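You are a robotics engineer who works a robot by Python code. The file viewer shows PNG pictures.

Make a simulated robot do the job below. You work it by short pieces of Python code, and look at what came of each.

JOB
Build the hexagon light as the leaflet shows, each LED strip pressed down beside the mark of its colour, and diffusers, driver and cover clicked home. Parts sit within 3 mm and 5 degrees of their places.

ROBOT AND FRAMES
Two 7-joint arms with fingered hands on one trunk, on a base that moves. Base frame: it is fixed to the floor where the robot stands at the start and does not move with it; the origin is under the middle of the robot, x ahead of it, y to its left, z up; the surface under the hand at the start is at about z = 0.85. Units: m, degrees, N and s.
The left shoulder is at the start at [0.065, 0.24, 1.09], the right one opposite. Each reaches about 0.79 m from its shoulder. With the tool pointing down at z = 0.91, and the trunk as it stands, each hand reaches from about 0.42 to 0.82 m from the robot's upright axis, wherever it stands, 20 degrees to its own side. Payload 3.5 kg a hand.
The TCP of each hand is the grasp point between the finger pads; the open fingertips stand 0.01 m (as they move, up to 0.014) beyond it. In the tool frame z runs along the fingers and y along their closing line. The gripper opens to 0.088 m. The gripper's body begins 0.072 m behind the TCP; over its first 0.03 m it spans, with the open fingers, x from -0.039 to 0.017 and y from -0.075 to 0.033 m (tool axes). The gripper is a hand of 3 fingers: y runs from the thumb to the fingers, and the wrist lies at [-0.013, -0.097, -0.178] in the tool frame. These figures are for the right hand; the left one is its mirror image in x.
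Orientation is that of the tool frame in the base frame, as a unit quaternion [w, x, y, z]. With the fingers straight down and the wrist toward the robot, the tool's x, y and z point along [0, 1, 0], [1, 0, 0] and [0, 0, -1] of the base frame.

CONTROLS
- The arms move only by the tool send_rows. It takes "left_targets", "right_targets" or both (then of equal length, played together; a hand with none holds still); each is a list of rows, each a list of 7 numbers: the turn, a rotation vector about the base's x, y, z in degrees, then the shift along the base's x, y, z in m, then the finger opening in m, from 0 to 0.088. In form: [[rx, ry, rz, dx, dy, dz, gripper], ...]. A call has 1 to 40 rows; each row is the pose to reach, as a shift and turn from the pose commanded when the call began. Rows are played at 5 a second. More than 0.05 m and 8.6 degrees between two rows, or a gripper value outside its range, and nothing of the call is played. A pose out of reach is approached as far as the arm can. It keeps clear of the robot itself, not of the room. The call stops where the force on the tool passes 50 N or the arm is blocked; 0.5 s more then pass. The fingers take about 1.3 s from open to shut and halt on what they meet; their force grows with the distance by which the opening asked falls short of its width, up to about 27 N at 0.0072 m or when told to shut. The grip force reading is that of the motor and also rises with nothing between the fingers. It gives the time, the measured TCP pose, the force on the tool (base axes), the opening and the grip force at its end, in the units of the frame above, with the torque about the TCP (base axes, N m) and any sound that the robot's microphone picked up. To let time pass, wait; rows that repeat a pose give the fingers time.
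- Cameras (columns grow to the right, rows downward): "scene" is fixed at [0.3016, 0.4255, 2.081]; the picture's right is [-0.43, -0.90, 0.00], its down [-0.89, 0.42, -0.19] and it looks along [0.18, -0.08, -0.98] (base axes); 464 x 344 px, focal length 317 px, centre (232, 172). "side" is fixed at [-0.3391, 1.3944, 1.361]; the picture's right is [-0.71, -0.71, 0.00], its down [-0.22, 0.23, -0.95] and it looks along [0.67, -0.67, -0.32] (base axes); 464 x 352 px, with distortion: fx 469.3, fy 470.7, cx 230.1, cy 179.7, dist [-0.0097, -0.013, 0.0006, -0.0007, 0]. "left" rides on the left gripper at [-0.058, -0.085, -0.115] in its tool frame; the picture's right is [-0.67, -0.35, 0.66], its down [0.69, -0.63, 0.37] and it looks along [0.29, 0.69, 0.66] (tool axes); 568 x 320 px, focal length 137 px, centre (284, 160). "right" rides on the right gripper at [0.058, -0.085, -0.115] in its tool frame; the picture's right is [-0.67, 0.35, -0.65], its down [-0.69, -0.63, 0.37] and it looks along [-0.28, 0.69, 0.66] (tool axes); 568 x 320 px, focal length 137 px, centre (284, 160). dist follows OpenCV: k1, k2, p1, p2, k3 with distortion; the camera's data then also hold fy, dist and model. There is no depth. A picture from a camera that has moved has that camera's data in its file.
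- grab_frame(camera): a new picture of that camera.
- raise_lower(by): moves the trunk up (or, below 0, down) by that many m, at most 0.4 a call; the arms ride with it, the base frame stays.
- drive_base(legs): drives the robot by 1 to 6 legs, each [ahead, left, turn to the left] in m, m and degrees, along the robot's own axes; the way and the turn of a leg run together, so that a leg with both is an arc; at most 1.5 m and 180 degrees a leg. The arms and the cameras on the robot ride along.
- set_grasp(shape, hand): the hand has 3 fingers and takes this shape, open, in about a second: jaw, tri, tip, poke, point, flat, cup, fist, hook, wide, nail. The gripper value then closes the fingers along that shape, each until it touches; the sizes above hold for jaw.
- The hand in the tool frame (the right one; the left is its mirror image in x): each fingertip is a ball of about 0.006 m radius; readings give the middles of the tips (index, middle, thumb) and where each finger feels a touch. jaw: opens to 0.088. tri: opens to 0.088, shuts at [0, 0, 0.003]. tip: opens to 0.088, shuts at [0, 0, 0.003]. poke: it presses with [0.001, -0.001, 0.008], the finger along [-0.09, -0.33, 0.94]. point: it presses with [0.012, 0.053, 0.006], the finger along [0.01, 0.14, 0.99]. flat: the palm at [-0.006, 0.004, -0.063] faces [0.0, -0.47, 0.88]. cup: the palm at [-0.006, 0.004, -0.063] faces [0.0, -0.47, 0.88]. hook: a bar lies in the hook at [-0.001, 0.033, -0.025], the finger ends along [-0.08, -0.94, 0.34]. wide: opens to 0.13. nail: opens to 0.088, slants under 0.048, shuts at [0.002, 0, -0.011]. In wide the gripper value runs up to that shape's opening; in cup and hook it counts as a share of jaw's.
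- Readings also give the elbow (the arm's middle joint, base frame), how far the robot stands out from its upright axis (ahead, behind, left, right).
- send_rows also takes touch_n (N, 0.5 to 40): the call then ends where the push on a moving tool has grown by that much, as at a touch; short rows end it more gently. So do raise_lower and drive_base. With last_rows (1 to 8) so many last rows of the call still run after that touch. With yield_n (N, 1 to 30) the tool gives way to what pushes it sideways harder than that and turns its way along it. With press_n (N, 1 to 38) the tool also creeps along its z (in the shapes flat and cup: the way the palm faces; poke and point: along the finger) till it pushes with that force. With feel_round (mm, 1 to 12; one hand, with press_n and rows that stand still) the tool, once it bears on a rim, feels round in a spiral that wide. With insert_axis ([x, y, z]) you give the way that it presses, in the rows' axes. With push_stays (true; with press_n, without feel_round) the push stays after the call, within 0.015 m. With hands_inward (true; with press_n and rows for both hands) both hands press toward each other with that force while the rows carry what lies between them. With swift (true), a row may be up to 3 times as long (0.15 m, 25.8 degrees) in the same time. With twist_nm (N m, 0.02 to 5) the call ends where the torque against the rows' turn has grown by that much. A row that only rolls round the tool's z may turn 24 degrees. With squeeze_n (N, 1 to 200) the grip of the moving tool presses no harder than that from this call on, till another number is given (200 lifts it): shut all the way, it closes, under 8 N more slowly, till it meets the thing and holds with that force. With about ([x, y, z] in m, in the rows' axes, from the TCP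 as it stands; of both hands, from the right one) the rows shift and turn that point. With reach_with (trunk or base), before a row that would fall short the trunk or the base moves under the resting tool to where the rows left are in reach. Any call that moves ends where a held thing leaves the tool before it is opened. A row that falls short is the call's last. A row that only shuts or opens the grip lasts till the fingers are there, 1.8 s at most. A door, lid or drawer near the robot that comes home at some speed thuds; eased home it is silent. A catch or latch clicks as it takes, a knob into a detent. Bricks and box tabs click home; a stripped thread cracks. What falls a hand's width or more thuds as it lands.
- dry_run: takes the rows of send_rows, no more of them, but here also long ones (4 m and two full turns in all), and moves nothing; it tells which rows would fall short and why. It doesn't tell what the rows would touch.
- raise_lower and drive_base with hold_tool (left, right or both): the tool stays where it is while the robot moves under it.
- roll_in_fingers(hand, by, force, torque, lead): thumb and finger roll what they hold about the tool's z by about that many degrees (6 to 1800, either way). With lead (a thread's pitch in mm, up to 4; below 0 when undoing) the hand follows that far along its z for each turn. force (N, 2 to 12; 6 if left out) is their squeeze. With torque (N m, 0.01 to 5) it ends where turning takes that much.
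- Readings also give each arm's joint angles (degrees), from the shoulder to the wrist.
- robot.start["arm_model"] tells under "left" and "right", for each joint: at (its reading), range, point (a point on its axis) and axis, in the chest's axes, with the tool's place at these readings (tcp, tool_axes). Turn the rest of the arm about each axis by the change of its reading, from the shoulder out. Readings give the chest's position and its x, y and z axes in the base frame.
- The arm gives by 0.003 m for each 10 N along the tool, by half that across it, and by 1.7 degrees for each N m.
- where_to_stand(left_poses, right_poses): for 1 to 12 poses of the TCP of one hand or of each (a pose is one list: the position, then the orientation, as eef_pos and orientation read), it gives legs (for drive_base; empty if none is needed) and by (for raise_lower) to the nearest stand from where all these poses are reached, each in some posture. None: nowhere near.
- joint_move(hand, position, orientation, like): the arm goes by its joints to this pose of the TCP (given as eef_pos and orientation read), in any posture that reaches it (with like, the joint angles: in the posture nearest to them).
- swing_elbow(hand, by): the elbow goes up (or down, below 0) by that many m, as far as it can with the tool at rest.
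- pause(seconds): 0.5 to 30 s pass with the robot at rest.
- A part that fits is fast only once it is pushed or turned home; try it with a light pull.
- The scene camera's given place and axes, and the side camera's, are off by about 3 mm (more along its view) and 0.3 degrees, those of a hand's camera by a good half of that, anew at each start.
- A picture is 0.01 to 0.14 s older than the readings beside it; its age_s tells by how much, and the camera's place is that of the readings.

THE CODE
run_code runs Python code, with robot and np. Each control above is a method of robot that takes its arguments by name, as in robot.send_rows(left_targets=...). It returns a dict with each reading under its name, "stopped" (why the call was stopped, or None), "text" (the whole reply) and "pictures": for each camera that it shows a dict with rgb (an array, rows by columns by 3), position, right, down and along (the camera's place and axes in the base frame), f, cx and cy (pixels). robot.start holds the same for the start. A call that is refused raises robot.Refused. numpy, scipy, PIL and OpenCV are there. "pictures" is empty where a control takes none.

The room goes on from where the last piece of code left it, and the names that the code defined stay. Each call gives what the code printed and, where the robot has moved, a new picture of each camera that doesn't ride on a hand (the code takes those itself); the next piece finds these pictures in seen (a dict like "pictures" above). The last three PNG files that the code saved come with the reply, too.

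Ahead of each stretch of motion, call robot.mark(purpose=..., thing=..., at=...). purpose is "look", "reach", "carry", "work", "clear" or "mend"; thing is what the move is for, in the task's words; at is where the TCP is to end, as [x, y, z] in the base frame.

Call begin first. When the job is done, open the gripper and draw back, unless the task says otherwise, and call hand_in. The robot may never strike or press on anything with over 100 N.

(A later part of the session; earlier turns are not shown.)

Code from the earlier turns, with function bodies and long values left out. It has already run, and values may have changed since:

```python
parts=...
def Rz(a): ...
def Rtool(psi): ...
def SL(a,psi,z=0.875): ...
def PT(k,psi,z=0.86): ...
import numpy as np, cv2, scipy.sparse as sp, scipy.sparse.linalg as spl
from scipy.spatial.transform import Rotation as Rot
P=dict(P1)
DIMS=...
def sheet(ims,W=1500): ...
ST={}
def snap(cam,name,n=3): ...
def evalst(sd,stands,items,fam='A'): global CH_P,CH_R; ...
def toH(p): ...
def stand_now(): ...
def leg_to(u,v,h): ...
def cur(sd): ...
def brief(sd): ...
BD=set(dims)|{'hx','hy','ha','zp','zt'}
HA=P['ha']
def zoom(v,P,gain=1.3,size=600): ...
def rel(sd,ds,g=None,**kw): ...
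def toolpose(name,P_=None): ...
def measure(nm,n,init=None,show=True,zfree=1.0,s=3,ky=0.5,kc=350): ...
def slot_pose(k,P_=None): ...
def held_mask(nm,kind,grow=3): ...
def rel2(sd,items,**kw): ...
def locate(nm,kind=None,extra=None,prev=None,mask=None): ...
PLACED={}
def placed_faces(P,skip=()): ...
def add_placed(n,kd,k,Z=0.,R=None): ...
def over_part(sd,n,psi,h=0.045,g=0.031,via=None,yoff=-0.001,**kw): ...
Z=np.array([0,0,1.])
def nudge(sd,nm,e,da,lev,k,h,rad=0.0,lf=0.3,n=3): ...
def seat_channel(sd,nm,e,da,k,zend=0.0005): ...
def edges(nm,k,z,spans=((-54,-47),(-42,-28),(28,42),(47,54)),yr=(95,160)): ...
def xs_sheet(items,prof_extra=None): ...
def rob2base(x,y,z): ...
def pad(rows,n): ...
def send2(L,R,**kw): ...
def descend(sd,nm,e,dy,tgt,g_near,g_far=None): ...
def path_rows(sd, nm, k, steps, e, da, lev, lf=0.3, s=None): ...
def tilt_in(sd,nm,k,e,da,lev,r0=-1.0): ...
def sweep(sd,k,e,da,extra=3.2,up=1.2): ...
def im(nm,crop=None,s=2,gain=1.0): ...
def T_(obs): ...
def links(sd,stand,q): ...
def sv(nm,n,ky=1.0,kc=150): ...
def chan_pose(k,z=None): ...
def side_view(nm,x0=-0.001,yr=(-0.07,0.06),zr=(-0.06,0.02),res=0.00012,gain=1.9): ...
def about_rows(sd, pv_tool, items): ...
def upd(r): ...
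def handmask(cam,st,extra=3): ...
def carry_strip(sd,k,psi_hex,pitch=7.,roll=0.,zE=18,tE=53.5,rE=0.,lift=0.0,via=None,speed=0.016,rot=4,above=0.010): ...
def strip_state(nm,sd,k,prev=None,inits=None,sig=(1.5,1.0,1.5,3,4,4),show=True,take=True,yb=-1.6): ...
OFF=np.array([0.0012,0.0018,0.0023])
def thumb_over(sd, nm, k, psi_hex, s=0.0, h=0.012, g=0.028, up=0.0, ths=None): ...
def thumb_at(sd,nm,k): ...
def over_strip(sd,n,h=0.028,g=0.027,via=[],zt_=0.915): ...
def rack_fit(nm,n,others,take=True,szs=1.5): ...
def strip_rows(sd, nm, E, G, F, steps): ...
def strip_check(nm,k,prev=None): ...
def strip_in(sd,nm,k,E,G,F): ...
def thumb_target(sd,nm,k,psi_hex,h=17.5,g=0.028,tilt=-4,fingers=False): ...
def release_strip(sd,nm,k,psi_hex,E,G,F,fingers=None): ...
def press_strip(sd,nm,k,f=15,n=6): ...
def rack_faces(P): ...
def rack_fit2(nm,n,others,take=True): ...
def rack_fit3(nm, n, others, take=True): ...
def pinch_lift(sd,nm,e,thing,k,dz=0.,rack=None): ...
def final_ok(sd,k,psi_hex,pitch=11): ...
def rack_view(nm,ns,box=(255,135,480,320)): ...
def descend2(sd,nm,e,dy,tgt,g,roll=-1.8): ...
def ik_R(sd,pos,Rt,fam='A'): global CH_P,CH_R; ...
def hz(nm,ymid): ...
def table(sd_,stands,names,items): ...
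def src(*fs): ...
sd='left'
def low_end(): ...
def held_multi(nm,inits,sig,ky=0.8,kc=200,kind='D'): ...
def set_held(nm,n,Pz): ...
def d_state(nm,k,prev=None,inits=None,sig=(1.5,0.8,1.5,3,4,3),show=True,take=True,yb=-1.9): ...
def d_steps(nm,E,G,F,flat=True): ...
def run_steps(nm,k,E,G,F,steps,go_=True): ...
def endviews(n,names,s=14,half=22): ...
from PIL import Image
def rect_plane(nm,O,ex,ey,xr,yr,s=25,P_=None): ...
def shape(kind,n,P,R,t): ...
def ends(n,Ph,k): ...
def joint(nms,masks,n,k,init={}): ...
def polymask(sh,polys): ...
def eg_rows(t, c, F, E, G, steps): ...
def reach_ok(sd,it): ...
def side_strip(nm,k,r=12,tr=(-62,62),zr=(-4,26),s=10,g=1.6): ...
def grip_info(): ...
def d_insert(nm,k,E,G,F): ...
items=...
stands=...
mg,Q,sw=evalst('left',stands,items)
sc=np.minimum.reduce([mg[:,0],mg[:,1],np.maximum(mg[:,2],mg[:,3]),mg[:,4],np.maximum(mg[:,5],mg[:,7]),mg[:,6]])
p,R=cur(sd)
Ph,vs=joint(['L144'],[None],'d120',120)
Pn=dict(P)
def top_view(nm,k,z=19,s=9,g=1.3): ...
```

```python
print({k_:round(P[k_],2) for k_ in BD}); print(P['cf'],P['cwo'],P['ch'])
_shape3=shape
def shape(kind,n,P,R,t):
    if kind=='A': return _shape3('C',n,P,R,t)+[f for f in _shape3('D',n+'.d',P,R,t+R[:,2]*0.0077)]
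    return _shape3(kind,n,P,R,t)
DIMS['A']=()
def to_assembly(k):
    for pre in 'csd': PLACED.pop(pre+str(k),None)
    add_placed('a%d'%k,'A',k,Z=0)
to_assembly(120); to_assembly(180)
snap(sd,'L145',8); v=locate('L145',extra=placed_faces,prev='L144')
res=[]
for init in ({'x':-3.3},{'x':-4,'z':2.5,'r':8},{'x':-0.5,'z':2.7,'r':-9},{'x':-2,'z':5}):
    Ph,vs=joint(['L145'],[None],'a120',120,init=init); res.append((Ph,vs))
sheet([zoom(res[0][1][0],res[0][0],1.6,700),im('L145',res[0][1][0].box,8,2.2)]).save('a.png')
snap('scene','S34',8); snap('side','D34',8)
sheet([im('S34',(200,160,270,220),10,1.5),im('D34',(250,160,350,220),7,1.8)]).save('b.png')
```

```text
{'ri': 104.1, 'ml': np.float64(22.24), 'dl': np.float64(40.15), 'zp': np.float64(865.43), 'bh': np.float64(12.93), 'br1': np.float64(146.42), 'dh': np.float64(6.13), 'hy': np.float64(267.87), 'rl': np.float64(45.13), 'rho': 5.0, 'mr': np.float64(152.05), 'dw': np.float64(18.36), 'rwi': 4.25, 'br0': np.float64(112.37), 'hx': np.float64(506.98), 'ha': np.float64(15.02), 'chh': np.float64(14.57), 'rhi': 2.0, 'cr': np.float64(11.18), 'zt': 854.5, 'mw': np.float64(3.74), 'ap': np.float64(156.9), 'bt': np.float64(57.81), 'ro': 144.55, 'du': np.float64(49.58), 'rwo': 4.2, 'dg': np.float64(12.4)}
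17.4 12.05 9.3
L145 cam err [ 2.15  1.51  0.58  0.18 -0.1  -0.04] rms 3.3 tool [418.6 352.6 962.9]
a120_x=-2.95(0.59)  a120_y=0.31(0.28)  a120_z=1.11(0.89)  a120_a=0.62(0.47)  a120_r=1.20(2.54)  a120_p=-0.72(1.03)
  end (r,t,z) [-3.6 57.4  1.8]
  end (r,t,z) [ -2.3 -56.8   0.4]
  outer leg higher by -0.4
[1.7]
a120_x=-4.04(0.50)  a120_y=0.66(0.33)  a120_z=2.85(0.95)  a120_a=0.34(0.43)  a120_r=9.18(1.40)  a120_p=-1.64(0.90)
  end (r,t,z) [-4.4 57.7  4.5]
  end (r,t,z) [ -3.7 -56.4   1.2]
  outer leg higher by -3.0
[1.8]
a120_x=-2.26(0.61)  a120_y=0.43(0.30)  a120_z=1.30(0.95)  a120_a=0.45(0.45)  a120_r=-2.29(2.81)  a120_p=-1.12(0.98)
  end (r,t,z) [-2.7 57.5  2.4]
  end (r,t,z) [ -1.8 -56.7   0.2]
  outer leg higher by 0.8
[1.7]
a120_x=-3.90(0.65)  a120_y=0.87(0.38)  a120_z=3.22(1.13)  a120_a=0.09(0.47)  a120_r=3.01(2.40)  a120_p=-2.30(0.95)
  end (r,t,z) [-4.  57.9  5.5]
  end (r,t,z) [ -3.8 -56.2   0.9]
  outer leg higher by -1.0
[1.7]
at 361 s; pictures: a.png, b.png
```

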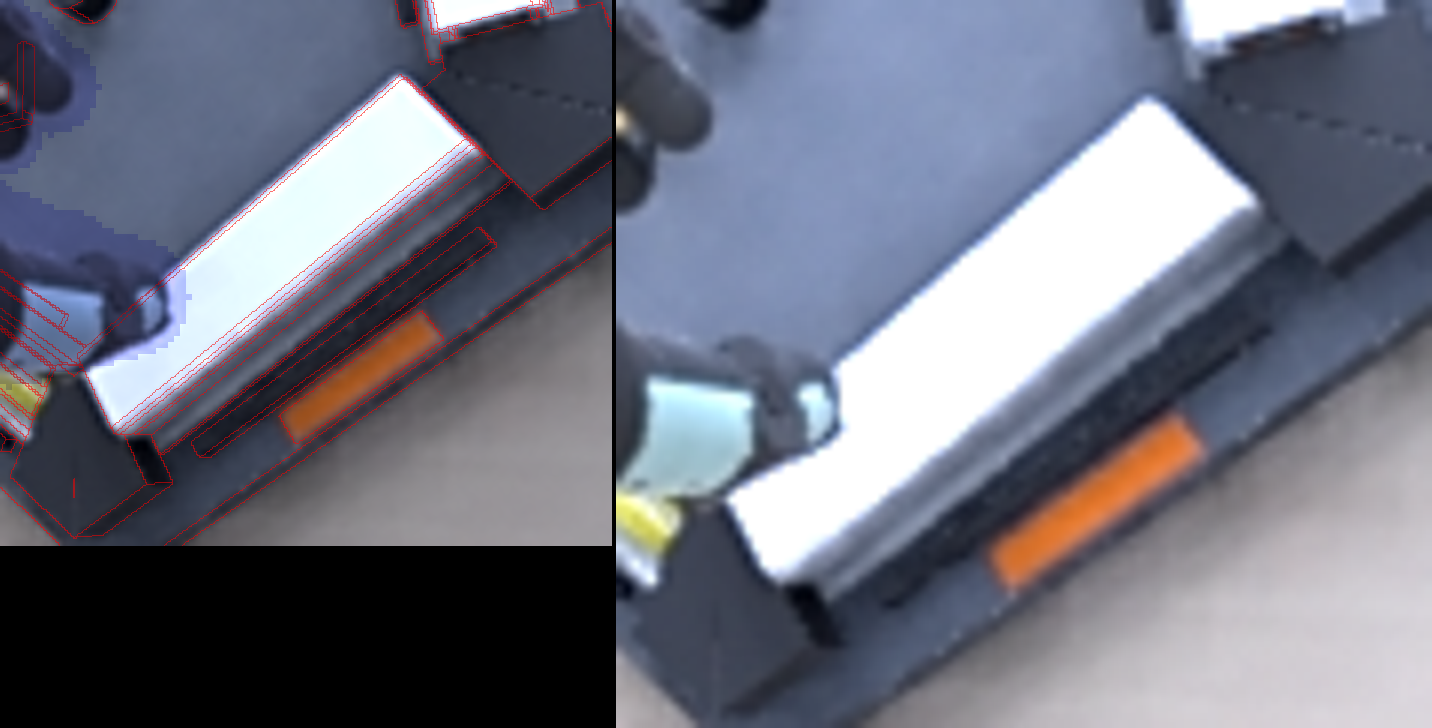

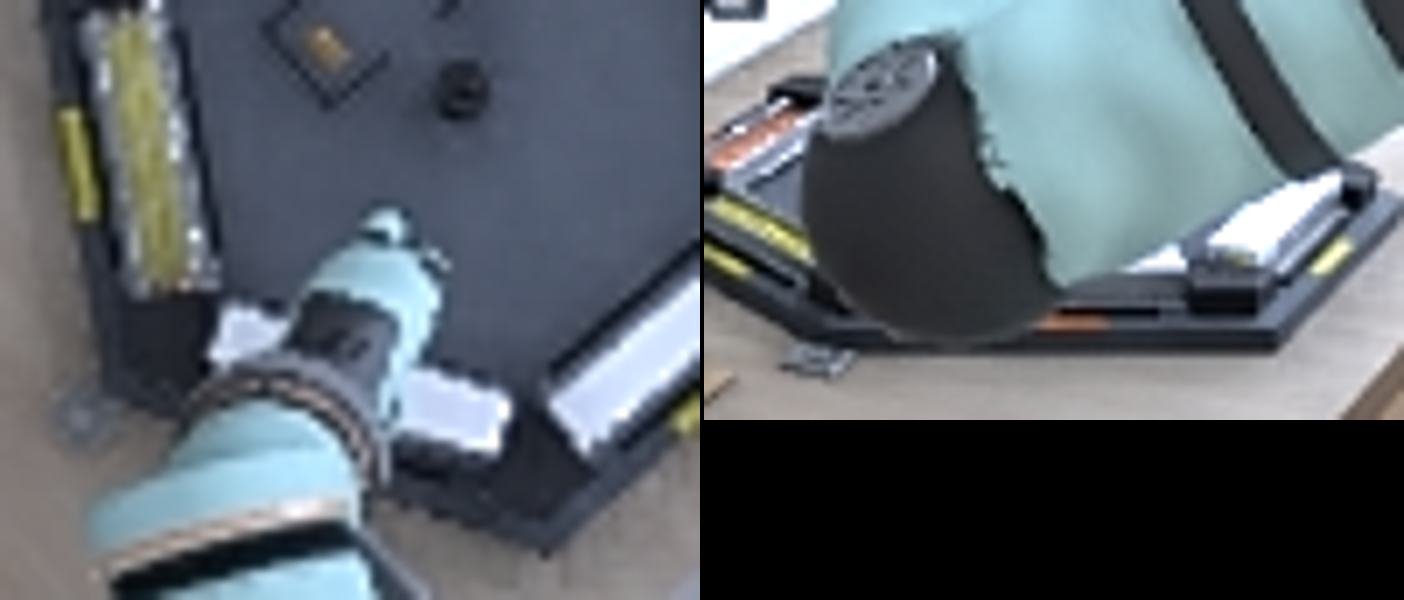

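```python
P.update({k_:res[0][0][k_] for k_ in res[0][0] if k_.startswith('a120_')})
k=120; c=slot_pose(k)[0]; er=Rz(HA+k)[:,0]; t,R=toolpose('L145'); Rt=Rtool(HA-60)
tt=c+er*(-0.0035)+Z*0.0160; d=tt-t; rv=np.degrees(Rot.from_matrix(Rt@R.T).as_rotvec())
robot.mark(purpose='mend',thing='channel',at=[float(x) for x in tt+er*0.006])
it=[(rv*0.4,d*[0.4,0.4,0.2],0.034),(rv,d*[1,1,0.55],0.034),(rv,d*[1,1,0.8],0.034),(rv,d*[1,1,0.95],0.034),(rv,d,0.034),(rv,d,0.034)]
r=rel2(sd,it); grip_info()
snap(sd,'L146'); v=locate('L146',extra=placed_faces,prev='L143')
Ph,vs=joint(['L146','L145'],[None,None],'a120',120,init={'x':-3,'z':1,'r':3})
t,R=toolpose('L146'); Fk=Rz(HA+k).T
for T in ST['left_fingertips']: print('tip (r,t,z)',np.round(Fk@(t+R@(np.array(T)-OFF)-c)*1000,1))
sheet([zoom(vs[0],Ph,1.6,700),im('L146',vs[0].box,6,2.0)]).save('a.png')
```

```text
left t=362.4 pos [424.4 352.4 881.6] yaw -44.61 tilt [0.21 0.09] F [0.4, -0.4, 1.1] w 0.0322 gf 0.1 q [31, 39, -30, 112, 66, -86, 37] elb [0.19 0.65 0.99]
    {"left joints allow a turn about the tool's z of": [270.0, -100.0]}
tips [[-4.6, 22.5, 3.4], [9.8, 23.2, 2.2], [0.6, -23.9, 3.2]] touch None
L146 cam err [-0.1  -0.35 -1.45 -0.    0.05  0.08] rms 3.2 tool [423.1 353.7 883.4]
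a120_x=-3.41(0.32)  a120_y=0.29(0.17)  a120_z=1.23(0.38)  a120_a=0.76(0.28)  a120_r=3.66(1.26)  a120_p=-0.41(0.48)
  end (r,t,z) [-4.2 57.4  1.6]
  end (r,t,z) [ -2.7 -56.8   0.8]
  outer leg higher by -1.2
[2.1, 1.7]
tip (r,t,z) [-25.    4.3  16.8]
tip (r,t,z) [-25.6 -10.1  18.1]
tip (r,t,z) [21.4 -0.6 17.2]
at 362 s; pictures: scene, side, a.png
```

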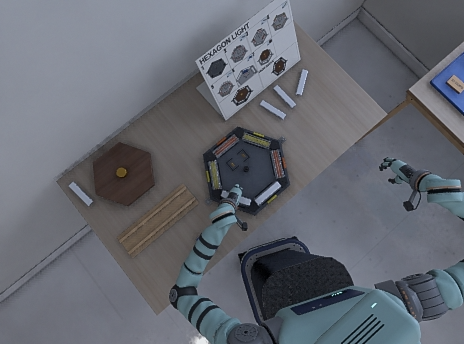

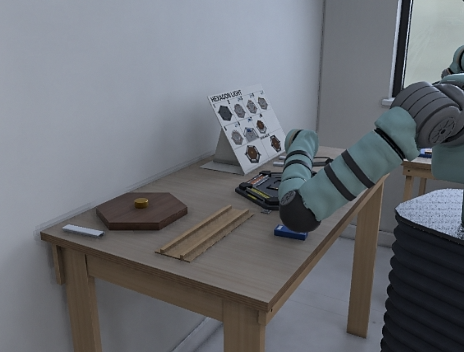

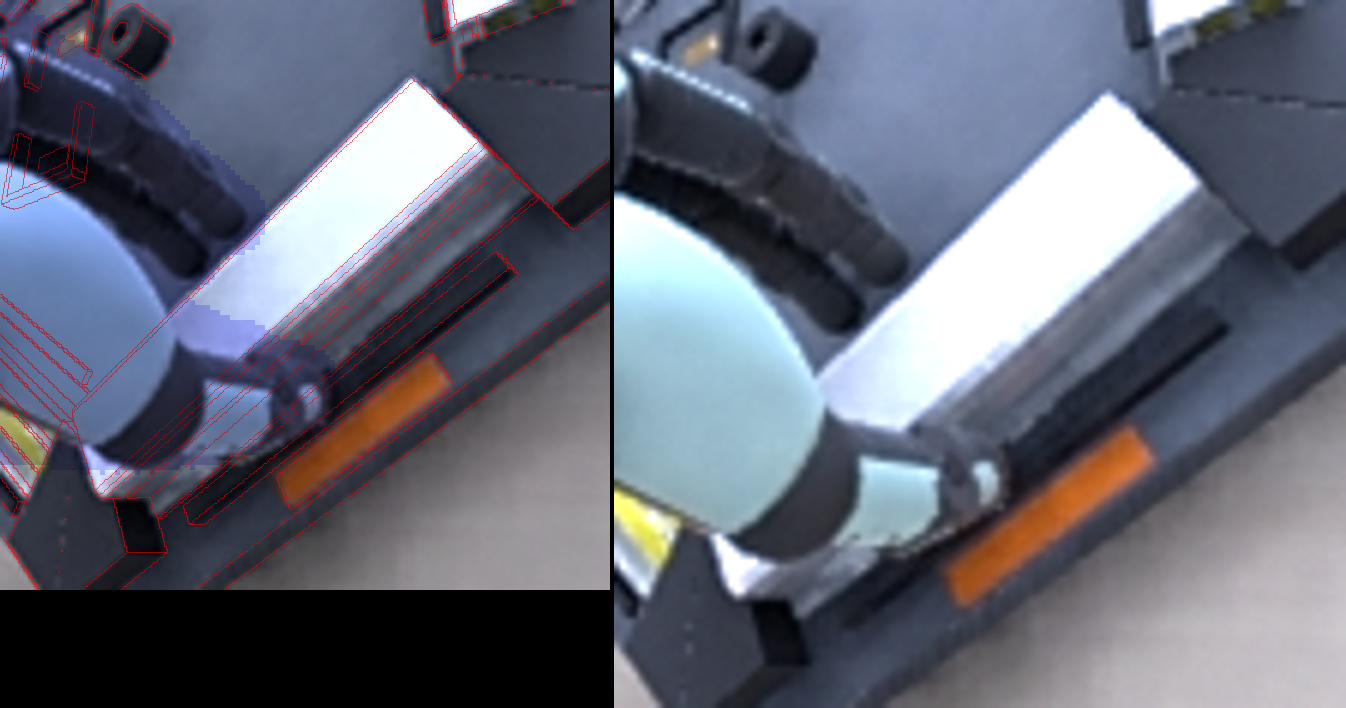

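```python
dz=-Z*0.0035
r=rel(sd,[er*0.003+dz*0.7,er*0.0055+dz,er*0.0075+dz,er*0.0088+dz,er*0.0095+dz,er*0.0095+dz]); grip_info()
snap(sd,'L147'); v=locate('L147',extra=placed_faces,prev='L146')
Ph,vs=joint(['L147'],[None],'a120',120,init={'x':-0.5,'z':0,'r':0})
t,R=toolpose('L147')
for T in ST['left_fingertips']: print('tip (r,t,z)',np.round(Fk@(t+R@(np.array(T)-OFF)-c)*1000,1))
sheet([zoom(vs[0],Ph,1.6,700),im('L147',vs[0].box,6,2.0)]).save('a.png')
```

```text
left t=363.7 pos [417.4 358.9 878.4] yaw -44.61 tilt [0.21 0.09] F [-0.4, 0.7, 0.8] w 0.0324 gf 0.1 q [29, 40, -30, 114, 66, -85, 37] elb [0.18 0.66 0.99]
    {"left joints allow a turn about the tool's z of": [270.0, -100.0]}
tips [[-4.6, 22.5, 3.4], [9.2, 22.9, 4.3], [0.6, -23.9, 3.2]] touch None
L147 cam err [-0.03 -0.88 -1.43 -0.06 -0.05  0.  ] rms 3.4 tool [416.7 359.2 879.7]
a120_x=-1.36(0.35)  a120_y=-0.02(0.17)  a120_z=0.52(0.59)  a120_a=0.19(0.30)  a120_r=4.43(1.41)  a120_p=0.62(0.38)
  end (r,t,z) [-1.5 57.1 -0.1]
  end (r,t,z) [ -1.2 -57.1   1.1]
  outer leg higher by -1.5
[2.0]
tip (r,t,z) [-16.7   4.9  13.1]
tip (r,t,z) [-17.   -8.9  12.3]
tip (r,t,z) [29.8  0.  13.5]
at 364 s; pictures: scene, side, a.png
```

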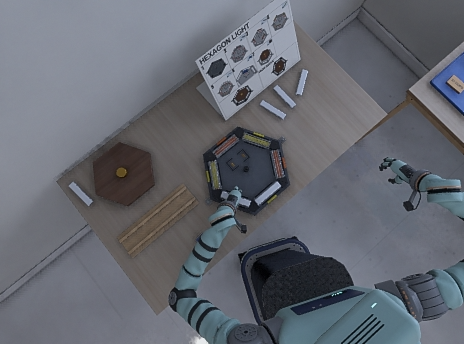

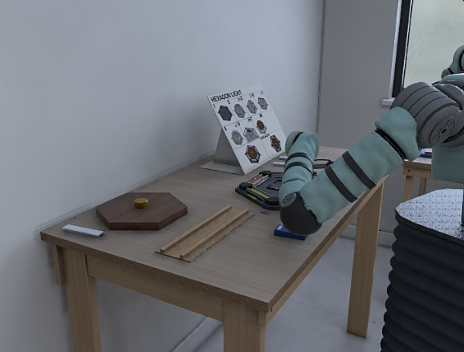

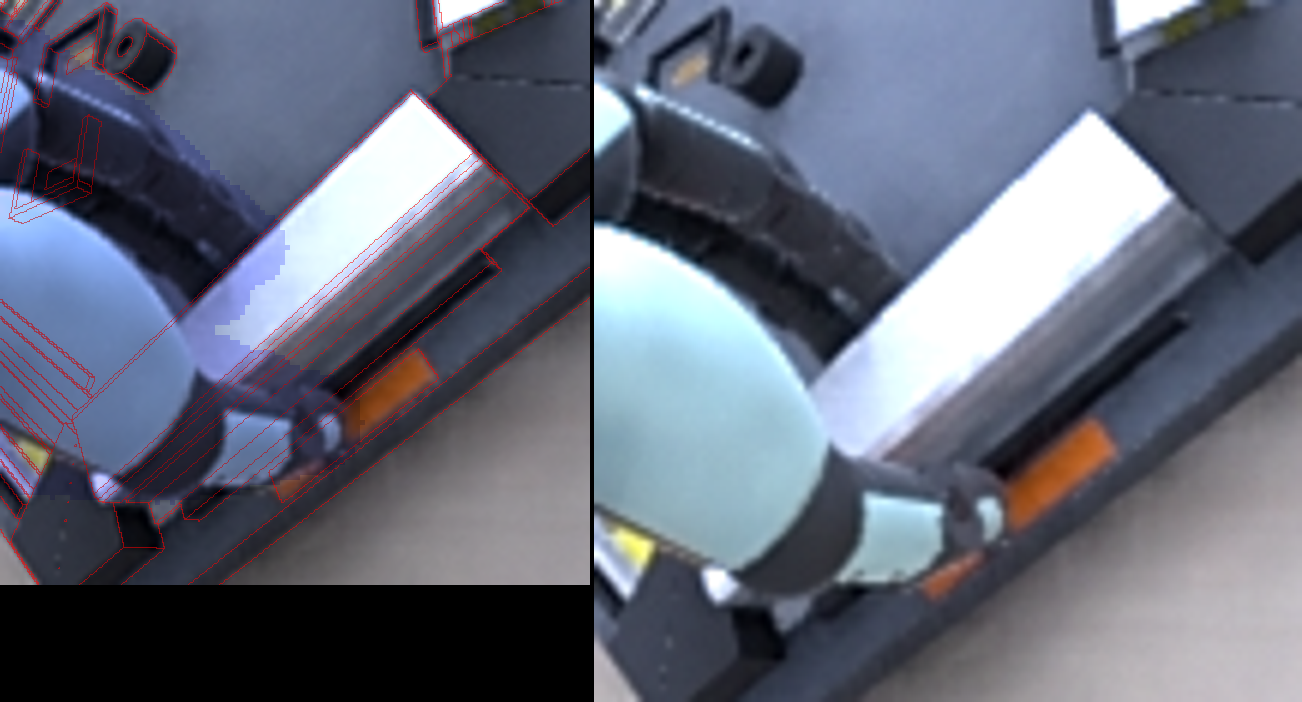

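```python
r=rel(sd,[er*0.001,er*0.0014,er*0.0014]); grip_info()
snap(sd,'L148',5); v=locate('L148',extra=placed_faces,prev='L147')
Ph,vs=joint(['L148'],[None],'a120',120,init={'x':0,'z':0,'r':1.5})
t,R=toolpose('L148')
for T in ST['left_fingertips']: print('tip (r,t,z)',np.round(Fk@(t+R@(np.array(T)-OFF)-c)*1000,1))
sheet([zoom(vs[0],Ph,1.6,700),im('L148',vs[0].box,6,2.0)]).save('a.png')
Image.fromarray(np.vstack([top_view(nm,120,g=1.6) for nm in ('L143','L147','L148')])).save('b.png')
```

```text
left t=364.3 pos [417.4 359.5 878.3] yaw -44.61 tilt [0.21 0.09] F [1.4, -0.1, 0.3] w 0.0326 gf 0.0 q [29, 40, -30, 114, 66, -85, 37] elb [0.19 0.66 0.99]
    {'left_touch': [[-0.0052, 0.0181, 0.0031], [0.0107, 0.0175, 0.0036], None], "left joints allow a turn about the tool's z of": [270.0, -100.0]}
tips [[-4.6, 22.5, 3.4], [9.2, 22.9, 4.3], [0.6, -23.9, 3.2]] touch [[-0.0052, 0.0181, 0.0031], [0.0107, 0.0175, 0.0036], None]
L148 cam err [ 0.09 -0.2  -1.78 -0.08 -0.04  0.01] rms 3.5 tool [415.7 359.9 879.2]
a120_x=-0.26(0.61)  a120_y=0.12(0.26)  a120_z=0.90(0.71)  a120_a=-0.05(0.54)  a120_r=3.58(1.50)  a120_p=0.30(0.64)
  end (r,t,z) [-0.2 57.2  0.6]
  end (r,t,z) [ -0.3 -57.    1.2]
  outer leg higher by -1.2
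[2.1]
tip (r,t,z) [-15.4   5.1  12.6]
tip (r,t,z) [-15.7  -8.7  11.7]
tip (r,t,z) [31.   0.3 12.9]
at 364 s; pictures: scene, side, a.png, b.png
```

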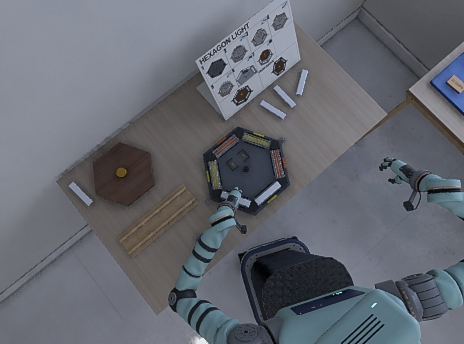

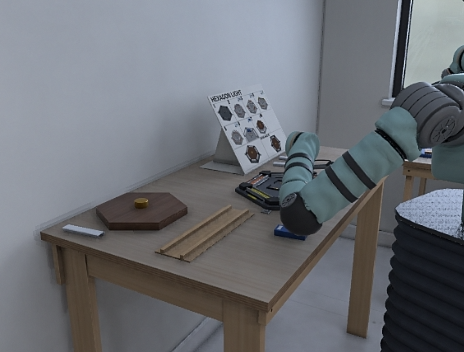

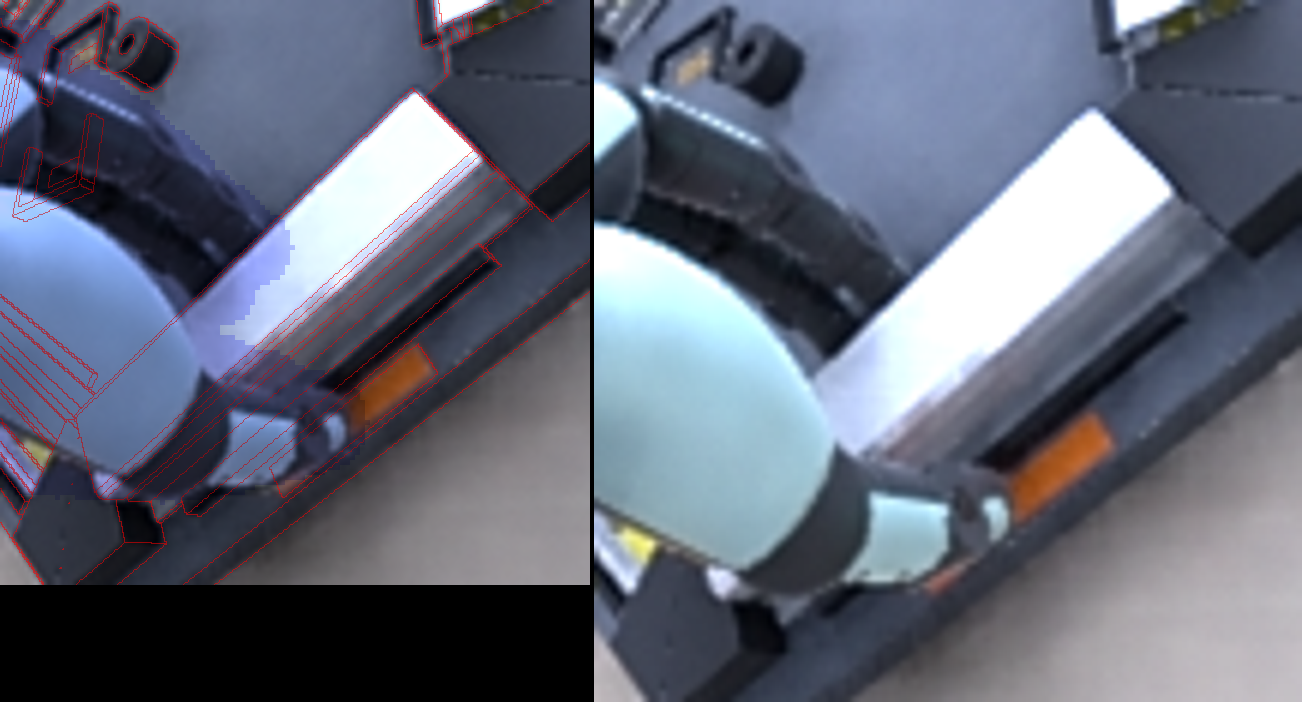

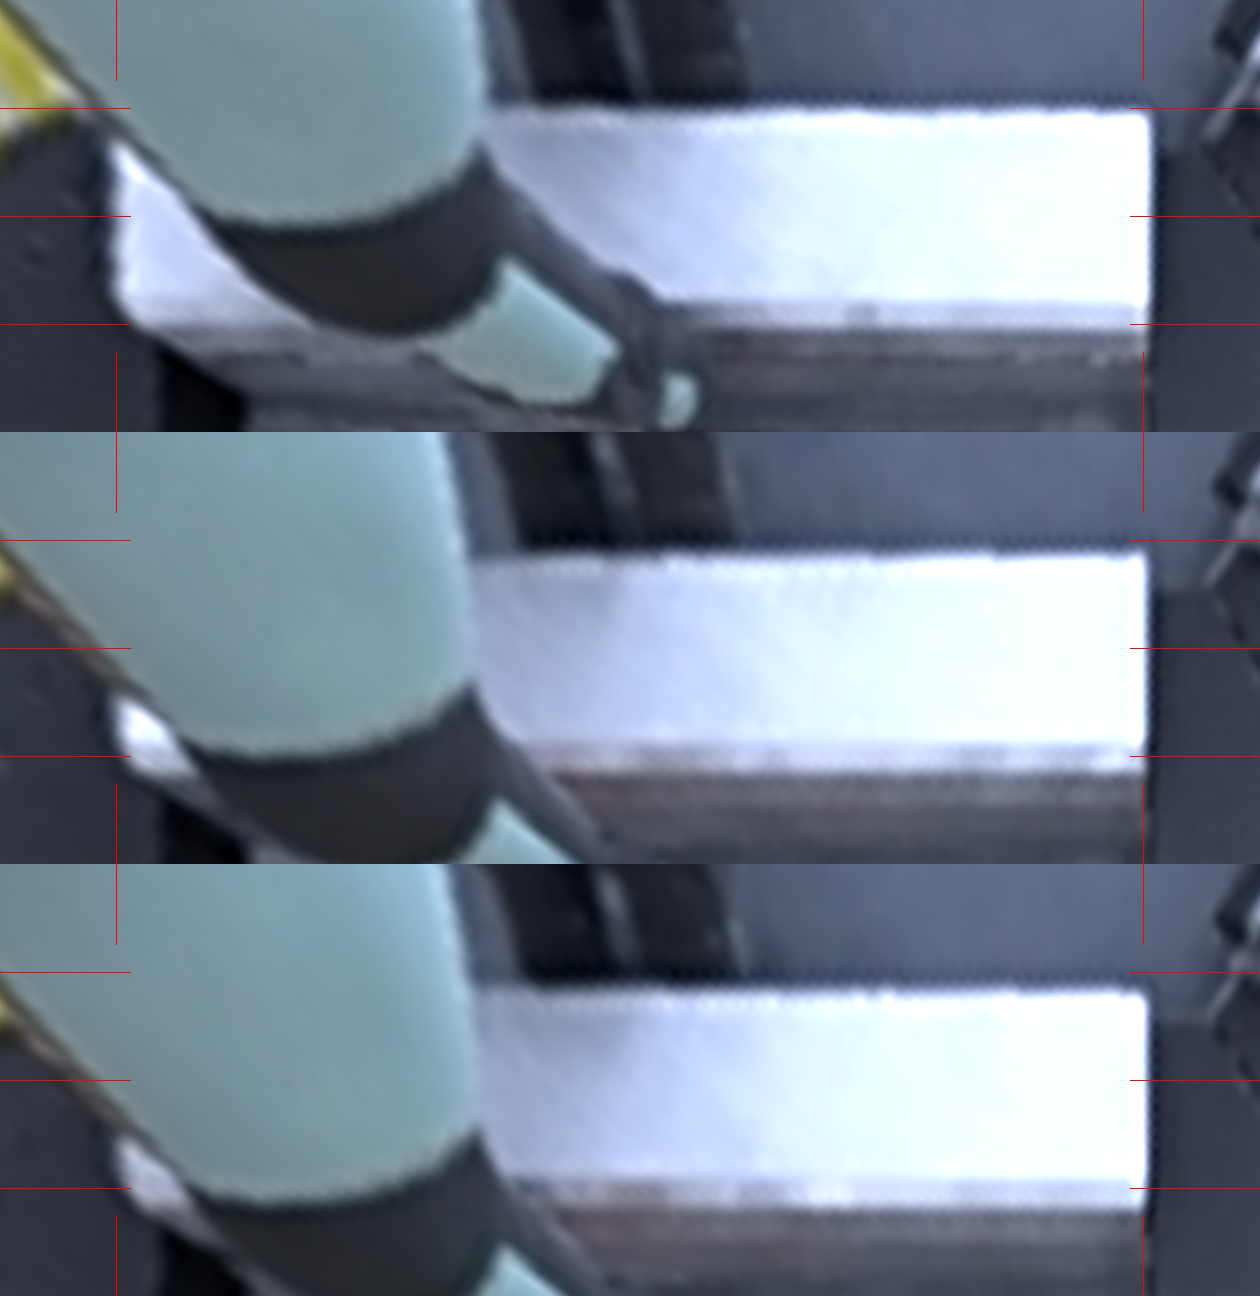

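```python
r=rel(sd,[-er*0.0015-Z*0.0005,-er*0.004,-er*0.006+Z*0.004,-er*0.007+Z*0.016,-er*0.007+Z*0.028]); grip_info()
snap(sd,'L149',5); v=locate('L149',extra=placed_faces,prev='L146')
for init in ({'x':0,'z':0,'r':0},{'x':-0.7,'z':1,'r':3.3}):
    Ph,vs=joint(['L149'],[None],'a120',120,init=init)
sheet([zoom(vs[0],Ph,1.6,700),im('L149',vs[0].box,6,2.0)]).save('a.png')
Image.fromarray(np.vstack([top_view(nm,120,g=1.6) for nm in ('L143','L148','L149')])).save('b.png')
```

```text
left t=365.7 pos [421.  356.4 906. ] yaw -44.61 tilt [0.36 0.03] F [-0.9, 0.0, 0.5] w 0.0336 gf 0.1 q [33, 41, -29, 115, 70, -89, 41] elb [0.2  0.66 1.  ]
    {"left joints allow a turn about the tool's z of": [270.0, -100.0]}
tips [[-4.6, 22.5, 3.4], [9.2, 22.9, 4.3], [0.6, -23.9, 3.2]] touch None
L149 cam err [-0.93 -0.01 -0.87  0.06  0.04  0.06] rms 3.4 tool [420.5 355.9 906.6]
a120_x=-1.21(0.39)  a120_y=0.28(0.21)  a120_z=1.07(0.75)  a120_a=0.02(0.36)  a120_r=4.69(2.46)  a120_p=0.26(0.53)
  end (r,t,z) [-1.2 57.4  0.8]
  end (r,t,z) [ -1.2 -56.8   1.3]
  outer leg higher by -1.6
[2.1]
a120_x=-1.19(0.41)  a120_y=0.32(0.21)  a120_z=1.24(0.72)  a120_a=-0.06(0.37)  a120_r=5.10(2.36)  a120_p=0.15(0.54)
  end (r,t,z) [-1.1 57.4  1.1]
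  end (r,t,z) [ -1.2 -56.8   1.4]
  outer leg higher by -1.7
[2.1]
at 366 s; pictures: scene, side, a.png, b.png
```

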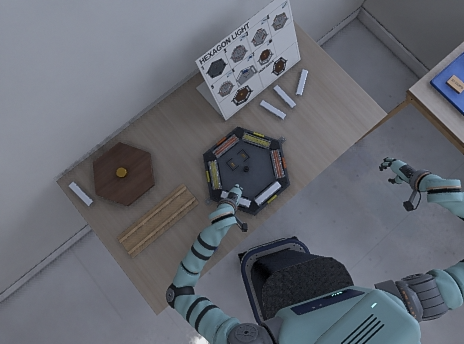

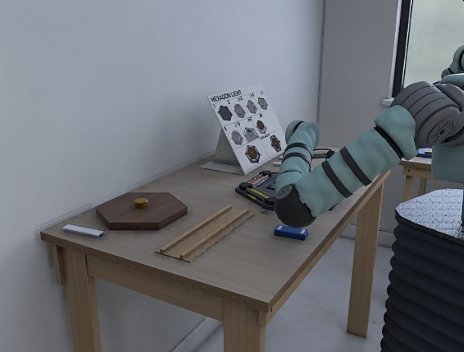

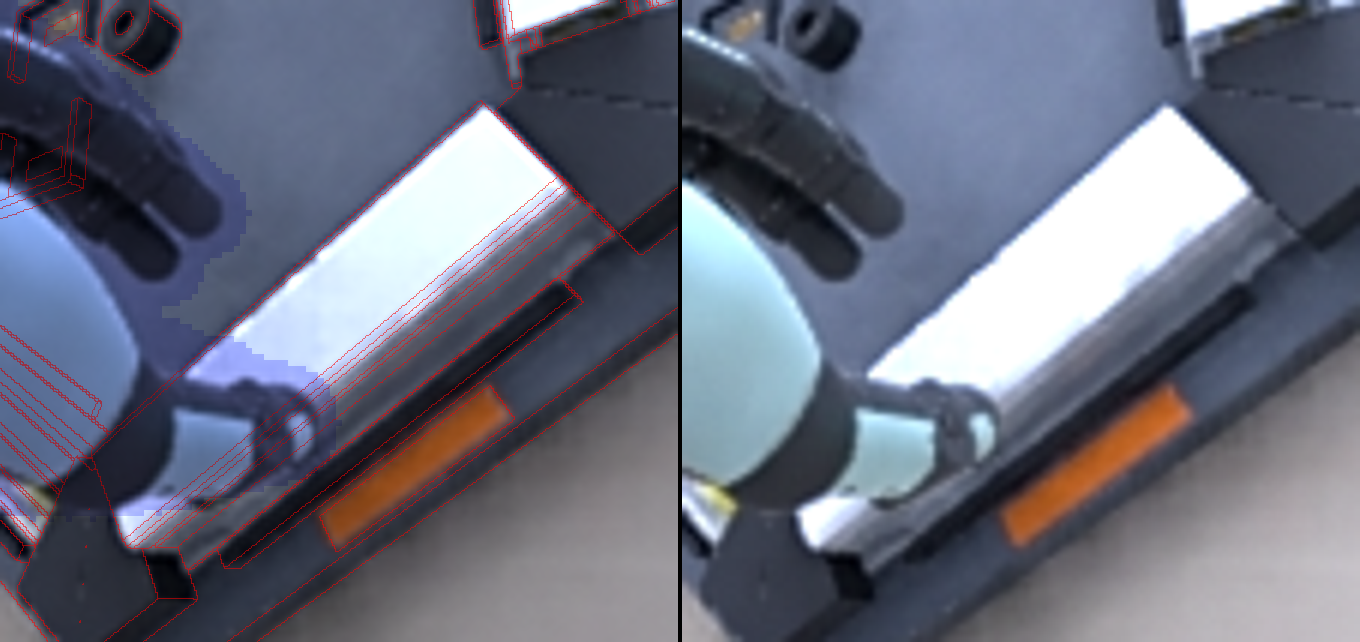

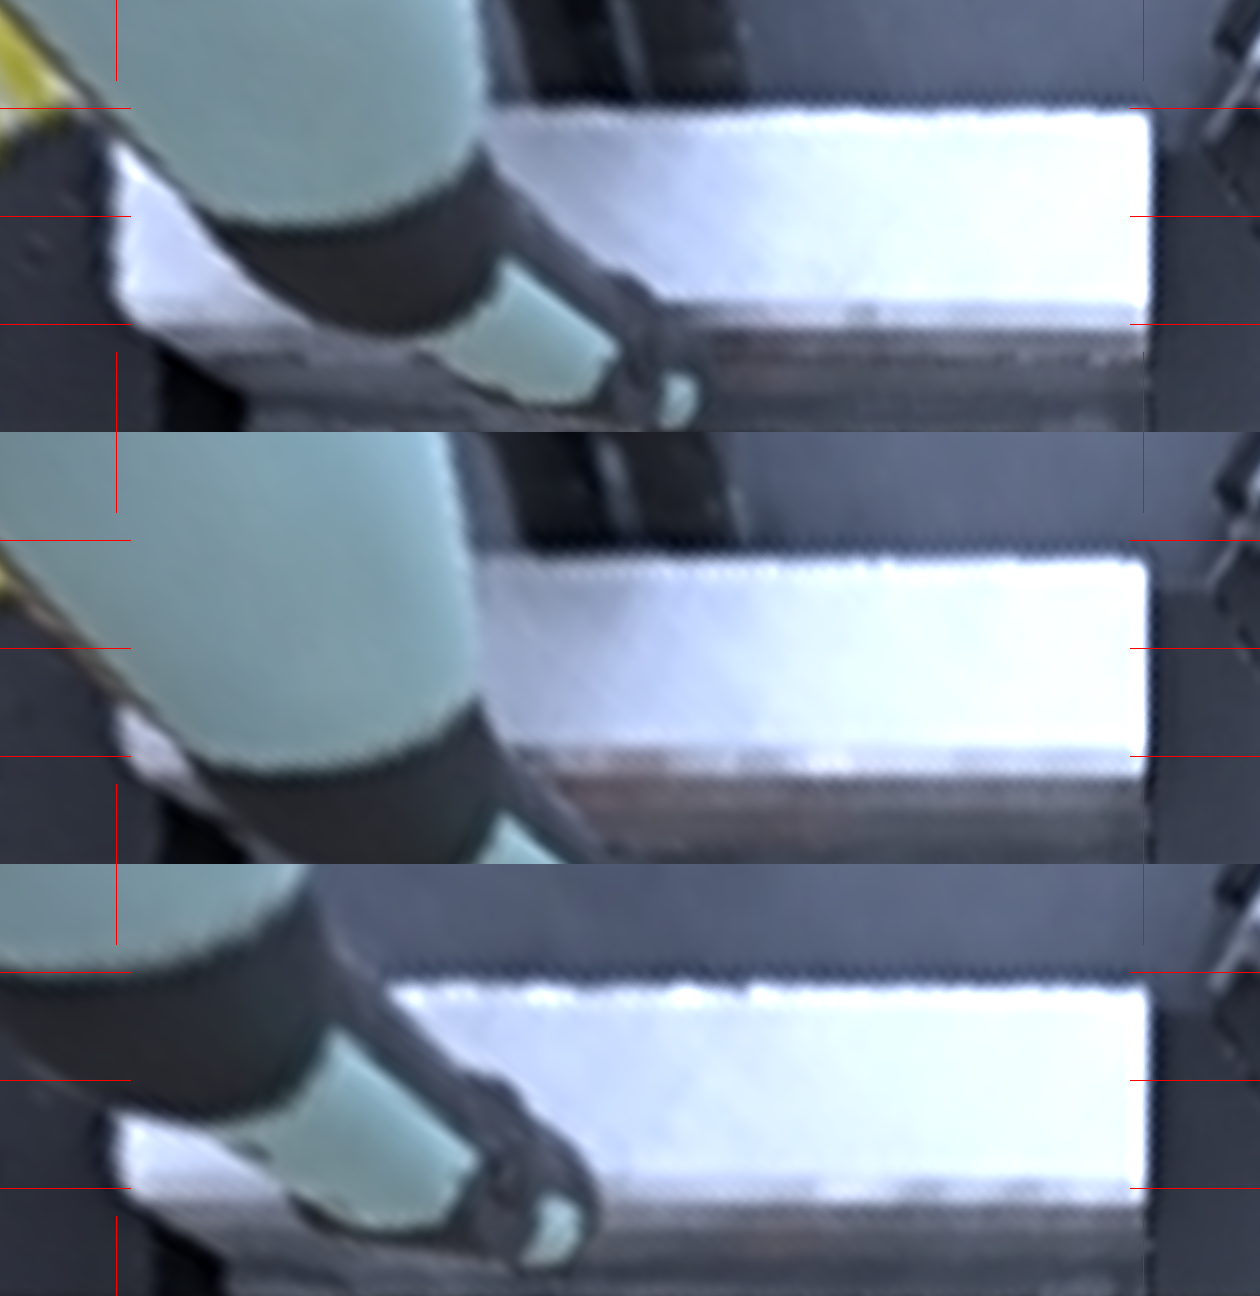

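```python
for nm in ('L137','L138','L142','L145','L149'):
    print(nm); Phx,vsx=joint([nm],[held_mask('L142','D') if nm=='L142' else None],'a180',180)
print('120'); Ph,vs=joint(['L149'],[None],'a120',120)
def prof(nm,k,zpl,tr,rr=(-16,34)):
    c=slot_pose(k)[0]; er=Rz(HA+k)[:,0]; et=Rz(HA+k)[:,1]
    A=rect_plane(nm,c+Z*zpl*1e-3,er,et,rr,tr,20); return A
ims=[]
for nm,k_ in (('L137',180),('L138',180),('L149',120),('L147',120),('L148',120),('L143',120),('L87',120)):
    A=prof(nm,k_,3.5,(18,42),(-30,30)).mean(0); B=np.repeat(np.clip(A*2.2,0,255)[None],90,0).astype(np.uint8).copy()
    for r_ in (12,18,22): cv2.line(B,((r_+30)*20,0),((r_+30)*20,14),(255,0,0),1)
    cv2.putText(B,nm,(5,30),0,0.8,(255,255,0),2); ims.append(B)
Image.fromarray(np.vstack(ims)).save('a.png')
```

```text
L137
a180_x=-0.43(0.53)  a180_y=0.43(0.22)  a180_z=1.42(0.66)  a180_a=-0.69(0.47)  a180_r=2.33(2.27)  a180_p=-0.68(0.70)
  end (r,t,z) [ 1.  57.5  2.1]
  end (r,t,z) [ -0.4 -56.7   0.7]
  outer leg higher by -0.8
[2.0]
L138
a180_x=-0.68(0.48)  a180_y=0.35(0.21)  a180_z=0.25(0.59)  a180_a=-0.29(0.40)  a180_r=3.30(1.84)  a180_p=0.10(0.55)
  end (r,t,z) [ 0.3 57.5  0.2]
  end (r,t,z) [ -0.3 -56.7   0.4]
  outer leg higher by -1.1
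[2.2]
L142
a180_x=-0.44(0.17)  a180_y=-0.16(0.99)  a180_z=0.36(1.01)  a180_a=-0.25(0.17)  a180_r=2.75(1.10)  a180_p=0.12(0.43)
  end (r,t,z) [ 0.5 56.9  0.2]
  end (r,t,z) [  0.  -57.3   0.5]
  outer leg higher by -0.9
[2.7]
L145
a180_x=-0.29(0.27)  a180_y=0.11(1.21)  a180_z=-0.00(1.55)  a180_a=-0.49(0.23)  a180_r=2.12(1.46)  a180_p=-0.36(0.66)
  end (r,t,z) [ 0.9 57.2  0.4]
  end (r,t,z) [ -0.1 -57.   -0.4]
  outer leg higher by -0.7
[2.5]
L149
a180_x=-0.21(0.18)  a180_y=-0.35(1.06)  a180_z=0.59(1.02)  a180_a=-0.39(0.18)  a180_r=2.94(1.18)  a180_p=0.14(0.42)
  end (r,t,z) [ 0.9 56.7  0.4]
  end (r,t,z) [  0.1 -57.4   0.7]
  outer leg higher by -1.0
[2.8]
120
a120_x=-1.24(0.40)  a120_y=0.28(0.21)  a120_z=1.06(0.70)  a120_a=0.03(0.38)  a120_r=4.80(2.24)  a120_p=0.28(0.54)
  end (r,t,z) [-1.3 57.4  0.8]
  end (r,t,z) [ -1.2 -56.8   1.3]
  outer leg higher by -1.6
[2.1]
at 366 s; pictures: a.png
```

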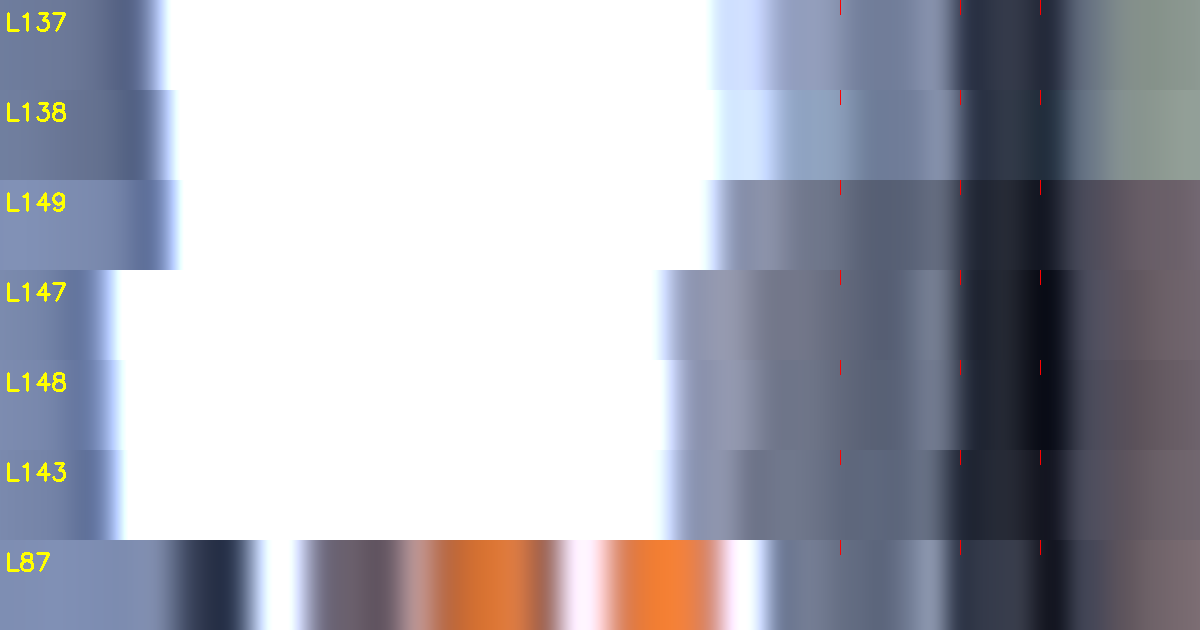

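```python
W=np.full((900,1300,3),255,np.uint8); cols=[(255,0,0),(0,150,0),(0,0,255),(200,0,200),(0,170,170),(120,80,0),(0,0,0)]
for i,(nm,k_) in enumerate((('L87',120),('L142',120),('L143',120),('L146',120),('L147',120),('L148',120),('L149',120))):
    A=prof(nm,k_,1.8,(20,42),(4,30)).mean(0).mean(1); A=A/np.median(A[120:180])
    pts=np.stack([np.arange(len(A))*2.5,850-A*380-i*45],1).astype(np.int32); cv2.polylines(W,[pts],False,cols[i],2); cv2.putText(W,nm,(1180,40+i*30),0,0.8,cols[i],2)
for r_ in range(4,30,2): cv2.line(W,((r_-4)*50,0),((r_-4)*50,900),(200,200,200),1); cv2.putText(W,str(r_),((r_-4)*50+2,890),0,0.6,(0,0,0),1)
Image.fromarray(W).save('a.png')
```

```text
at 366 s; pictures: a.png
```

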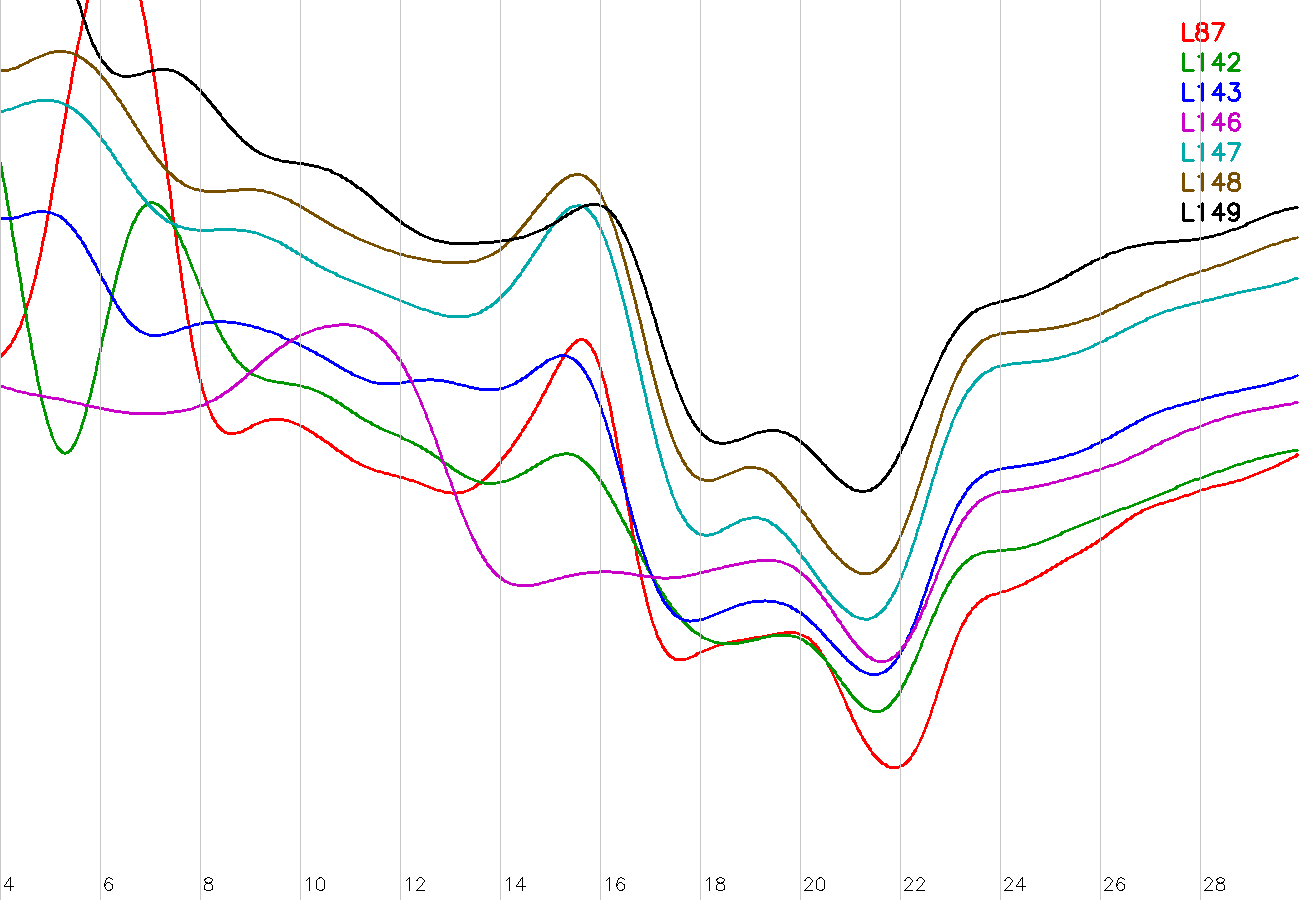

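```python
for k_ in (120,180):
    for s_ in 'xyzarp': P['a%d_%s'%(k_,s_)]=0.
    P['a%d_x'%k_]=0.4
p,R=cur(sd)
robot.mark(purpose='clear',thing='channel',at=[float(p[0]),float(p[1]),0.96])
r=rel(sd,[Z*0.02,Z*0.045,Z*0.056])
t=np.array([P['D1_x'],P['D1_y'],P['zt']+8])*1e-3
robot.mark(purpose='reach',thing='diffuser',at=[float(x) for x in t])
r=upd(robot.drive_base(legs=[leg_to(-0.55,-0.18,-52)])); print(r['stopped'],stand_now()); brief('left'); brief('right')
```

```text
left t=366.7 pos [421.8 356.4 961.1] yaw -44.61 tilt [0.36 0.03] F [0.2, -0.2, -0.2] w 0.0336 gf 0.0 q [39, 44, -27, 119, 79, -97, 48] elb [0.23 0.66 1.03]
    {"left joints allow a turn about the tool's z of": [130.0, -60.0]}
None (np.float64(-0.5515435089382728), np.float64(-0.18298976495230834), np.float64(-51.6201036375825), 0.09600000000000003)
left t=369.4 pos [ 479.  -215.8  961.3] yaw -72.86 tilt [ 0.36 -0.06] F [0.3, -0.9, -0.4] w 0.0336 gf 0.1 q [39, 44, -27, 119, 79, -97, 48] elb [0.45 0.15 1.03]
right t=369.4 pos [ 121.3 -551.9 1079.1] yaw -26.50 tilt [0.19 0.12] F [0.1, 0.0, -0.1] w 0.0285 gf 0.1 q [-1, 88, 22, 133, 104, -84, 59] elb [-0.25 -0.52  1.19]
at 369 s; pictures: scene, side
```

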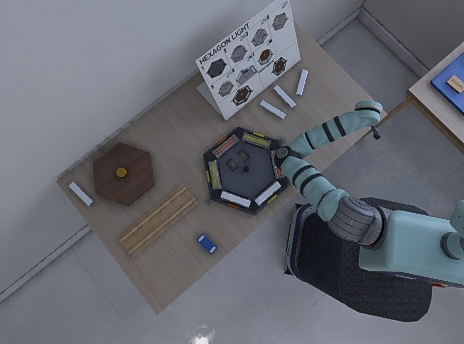

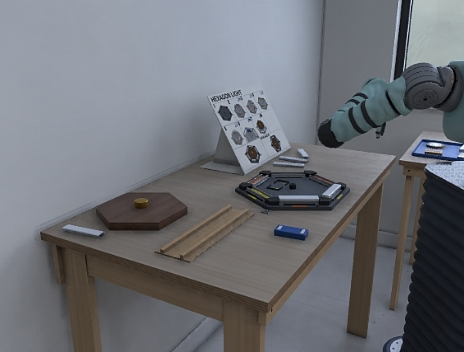

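```python
def hover(n,psi,nm,h=0.046):
    p,_=cur(sd); t=np.array([P[n+'_x'],P[n+'_y'],P['zt']+8])*1e-3
    robot.mark(purpose='reach',thing='diffuser',at=[float(x) for x in t])
    zt_=max(p[2],0.94)
    via=([[p[0],p[1],zt_]] if zt_-p[2]>0.005 else [])+[[*(p+(t-p)*0.88)[:2],0.942]]
    r=over_part(sd,n,psi,h=h,g=0.034,via=via,rspan=(0.15 if len(via)>1 else 0.0,0.9),gspan=(0.1,0.6),yoff=-0.002)
    snap(sd,nm); im(nm,None,2).save('b.png')
    return measure(nm,n,ky=0.7,kc=300,s=5)
n='D1'
Pz,e,dy=hover(n,P[n+'_a']-90,'L150')
```

```text
left t=372.7 pos [687.7  59.1 900.5] yaw -59.51 tilt [0.08 0.14] F [-0.5, 0.2, 0.3] w 0.0336 gf 0.1 q [11, 59, 6, 87, 97, -79, -4] elb [0.4  0.29 1.04]
    {"left joints allow a turn about the tool's z of": [130.0, -180.0]}
D1_x=688.69(0.41)  D1_y=57.88(0.45)  D1_a=30.62(0.44)  D1_z=-0.17(0.69)
L150 tool [687.3  58.4 901.1] part in tool [ 0.9  1.1 46.8] dyaw 0.20 rms 3.0
at 373 s; pictures: scene, side, b.png, a.png
```

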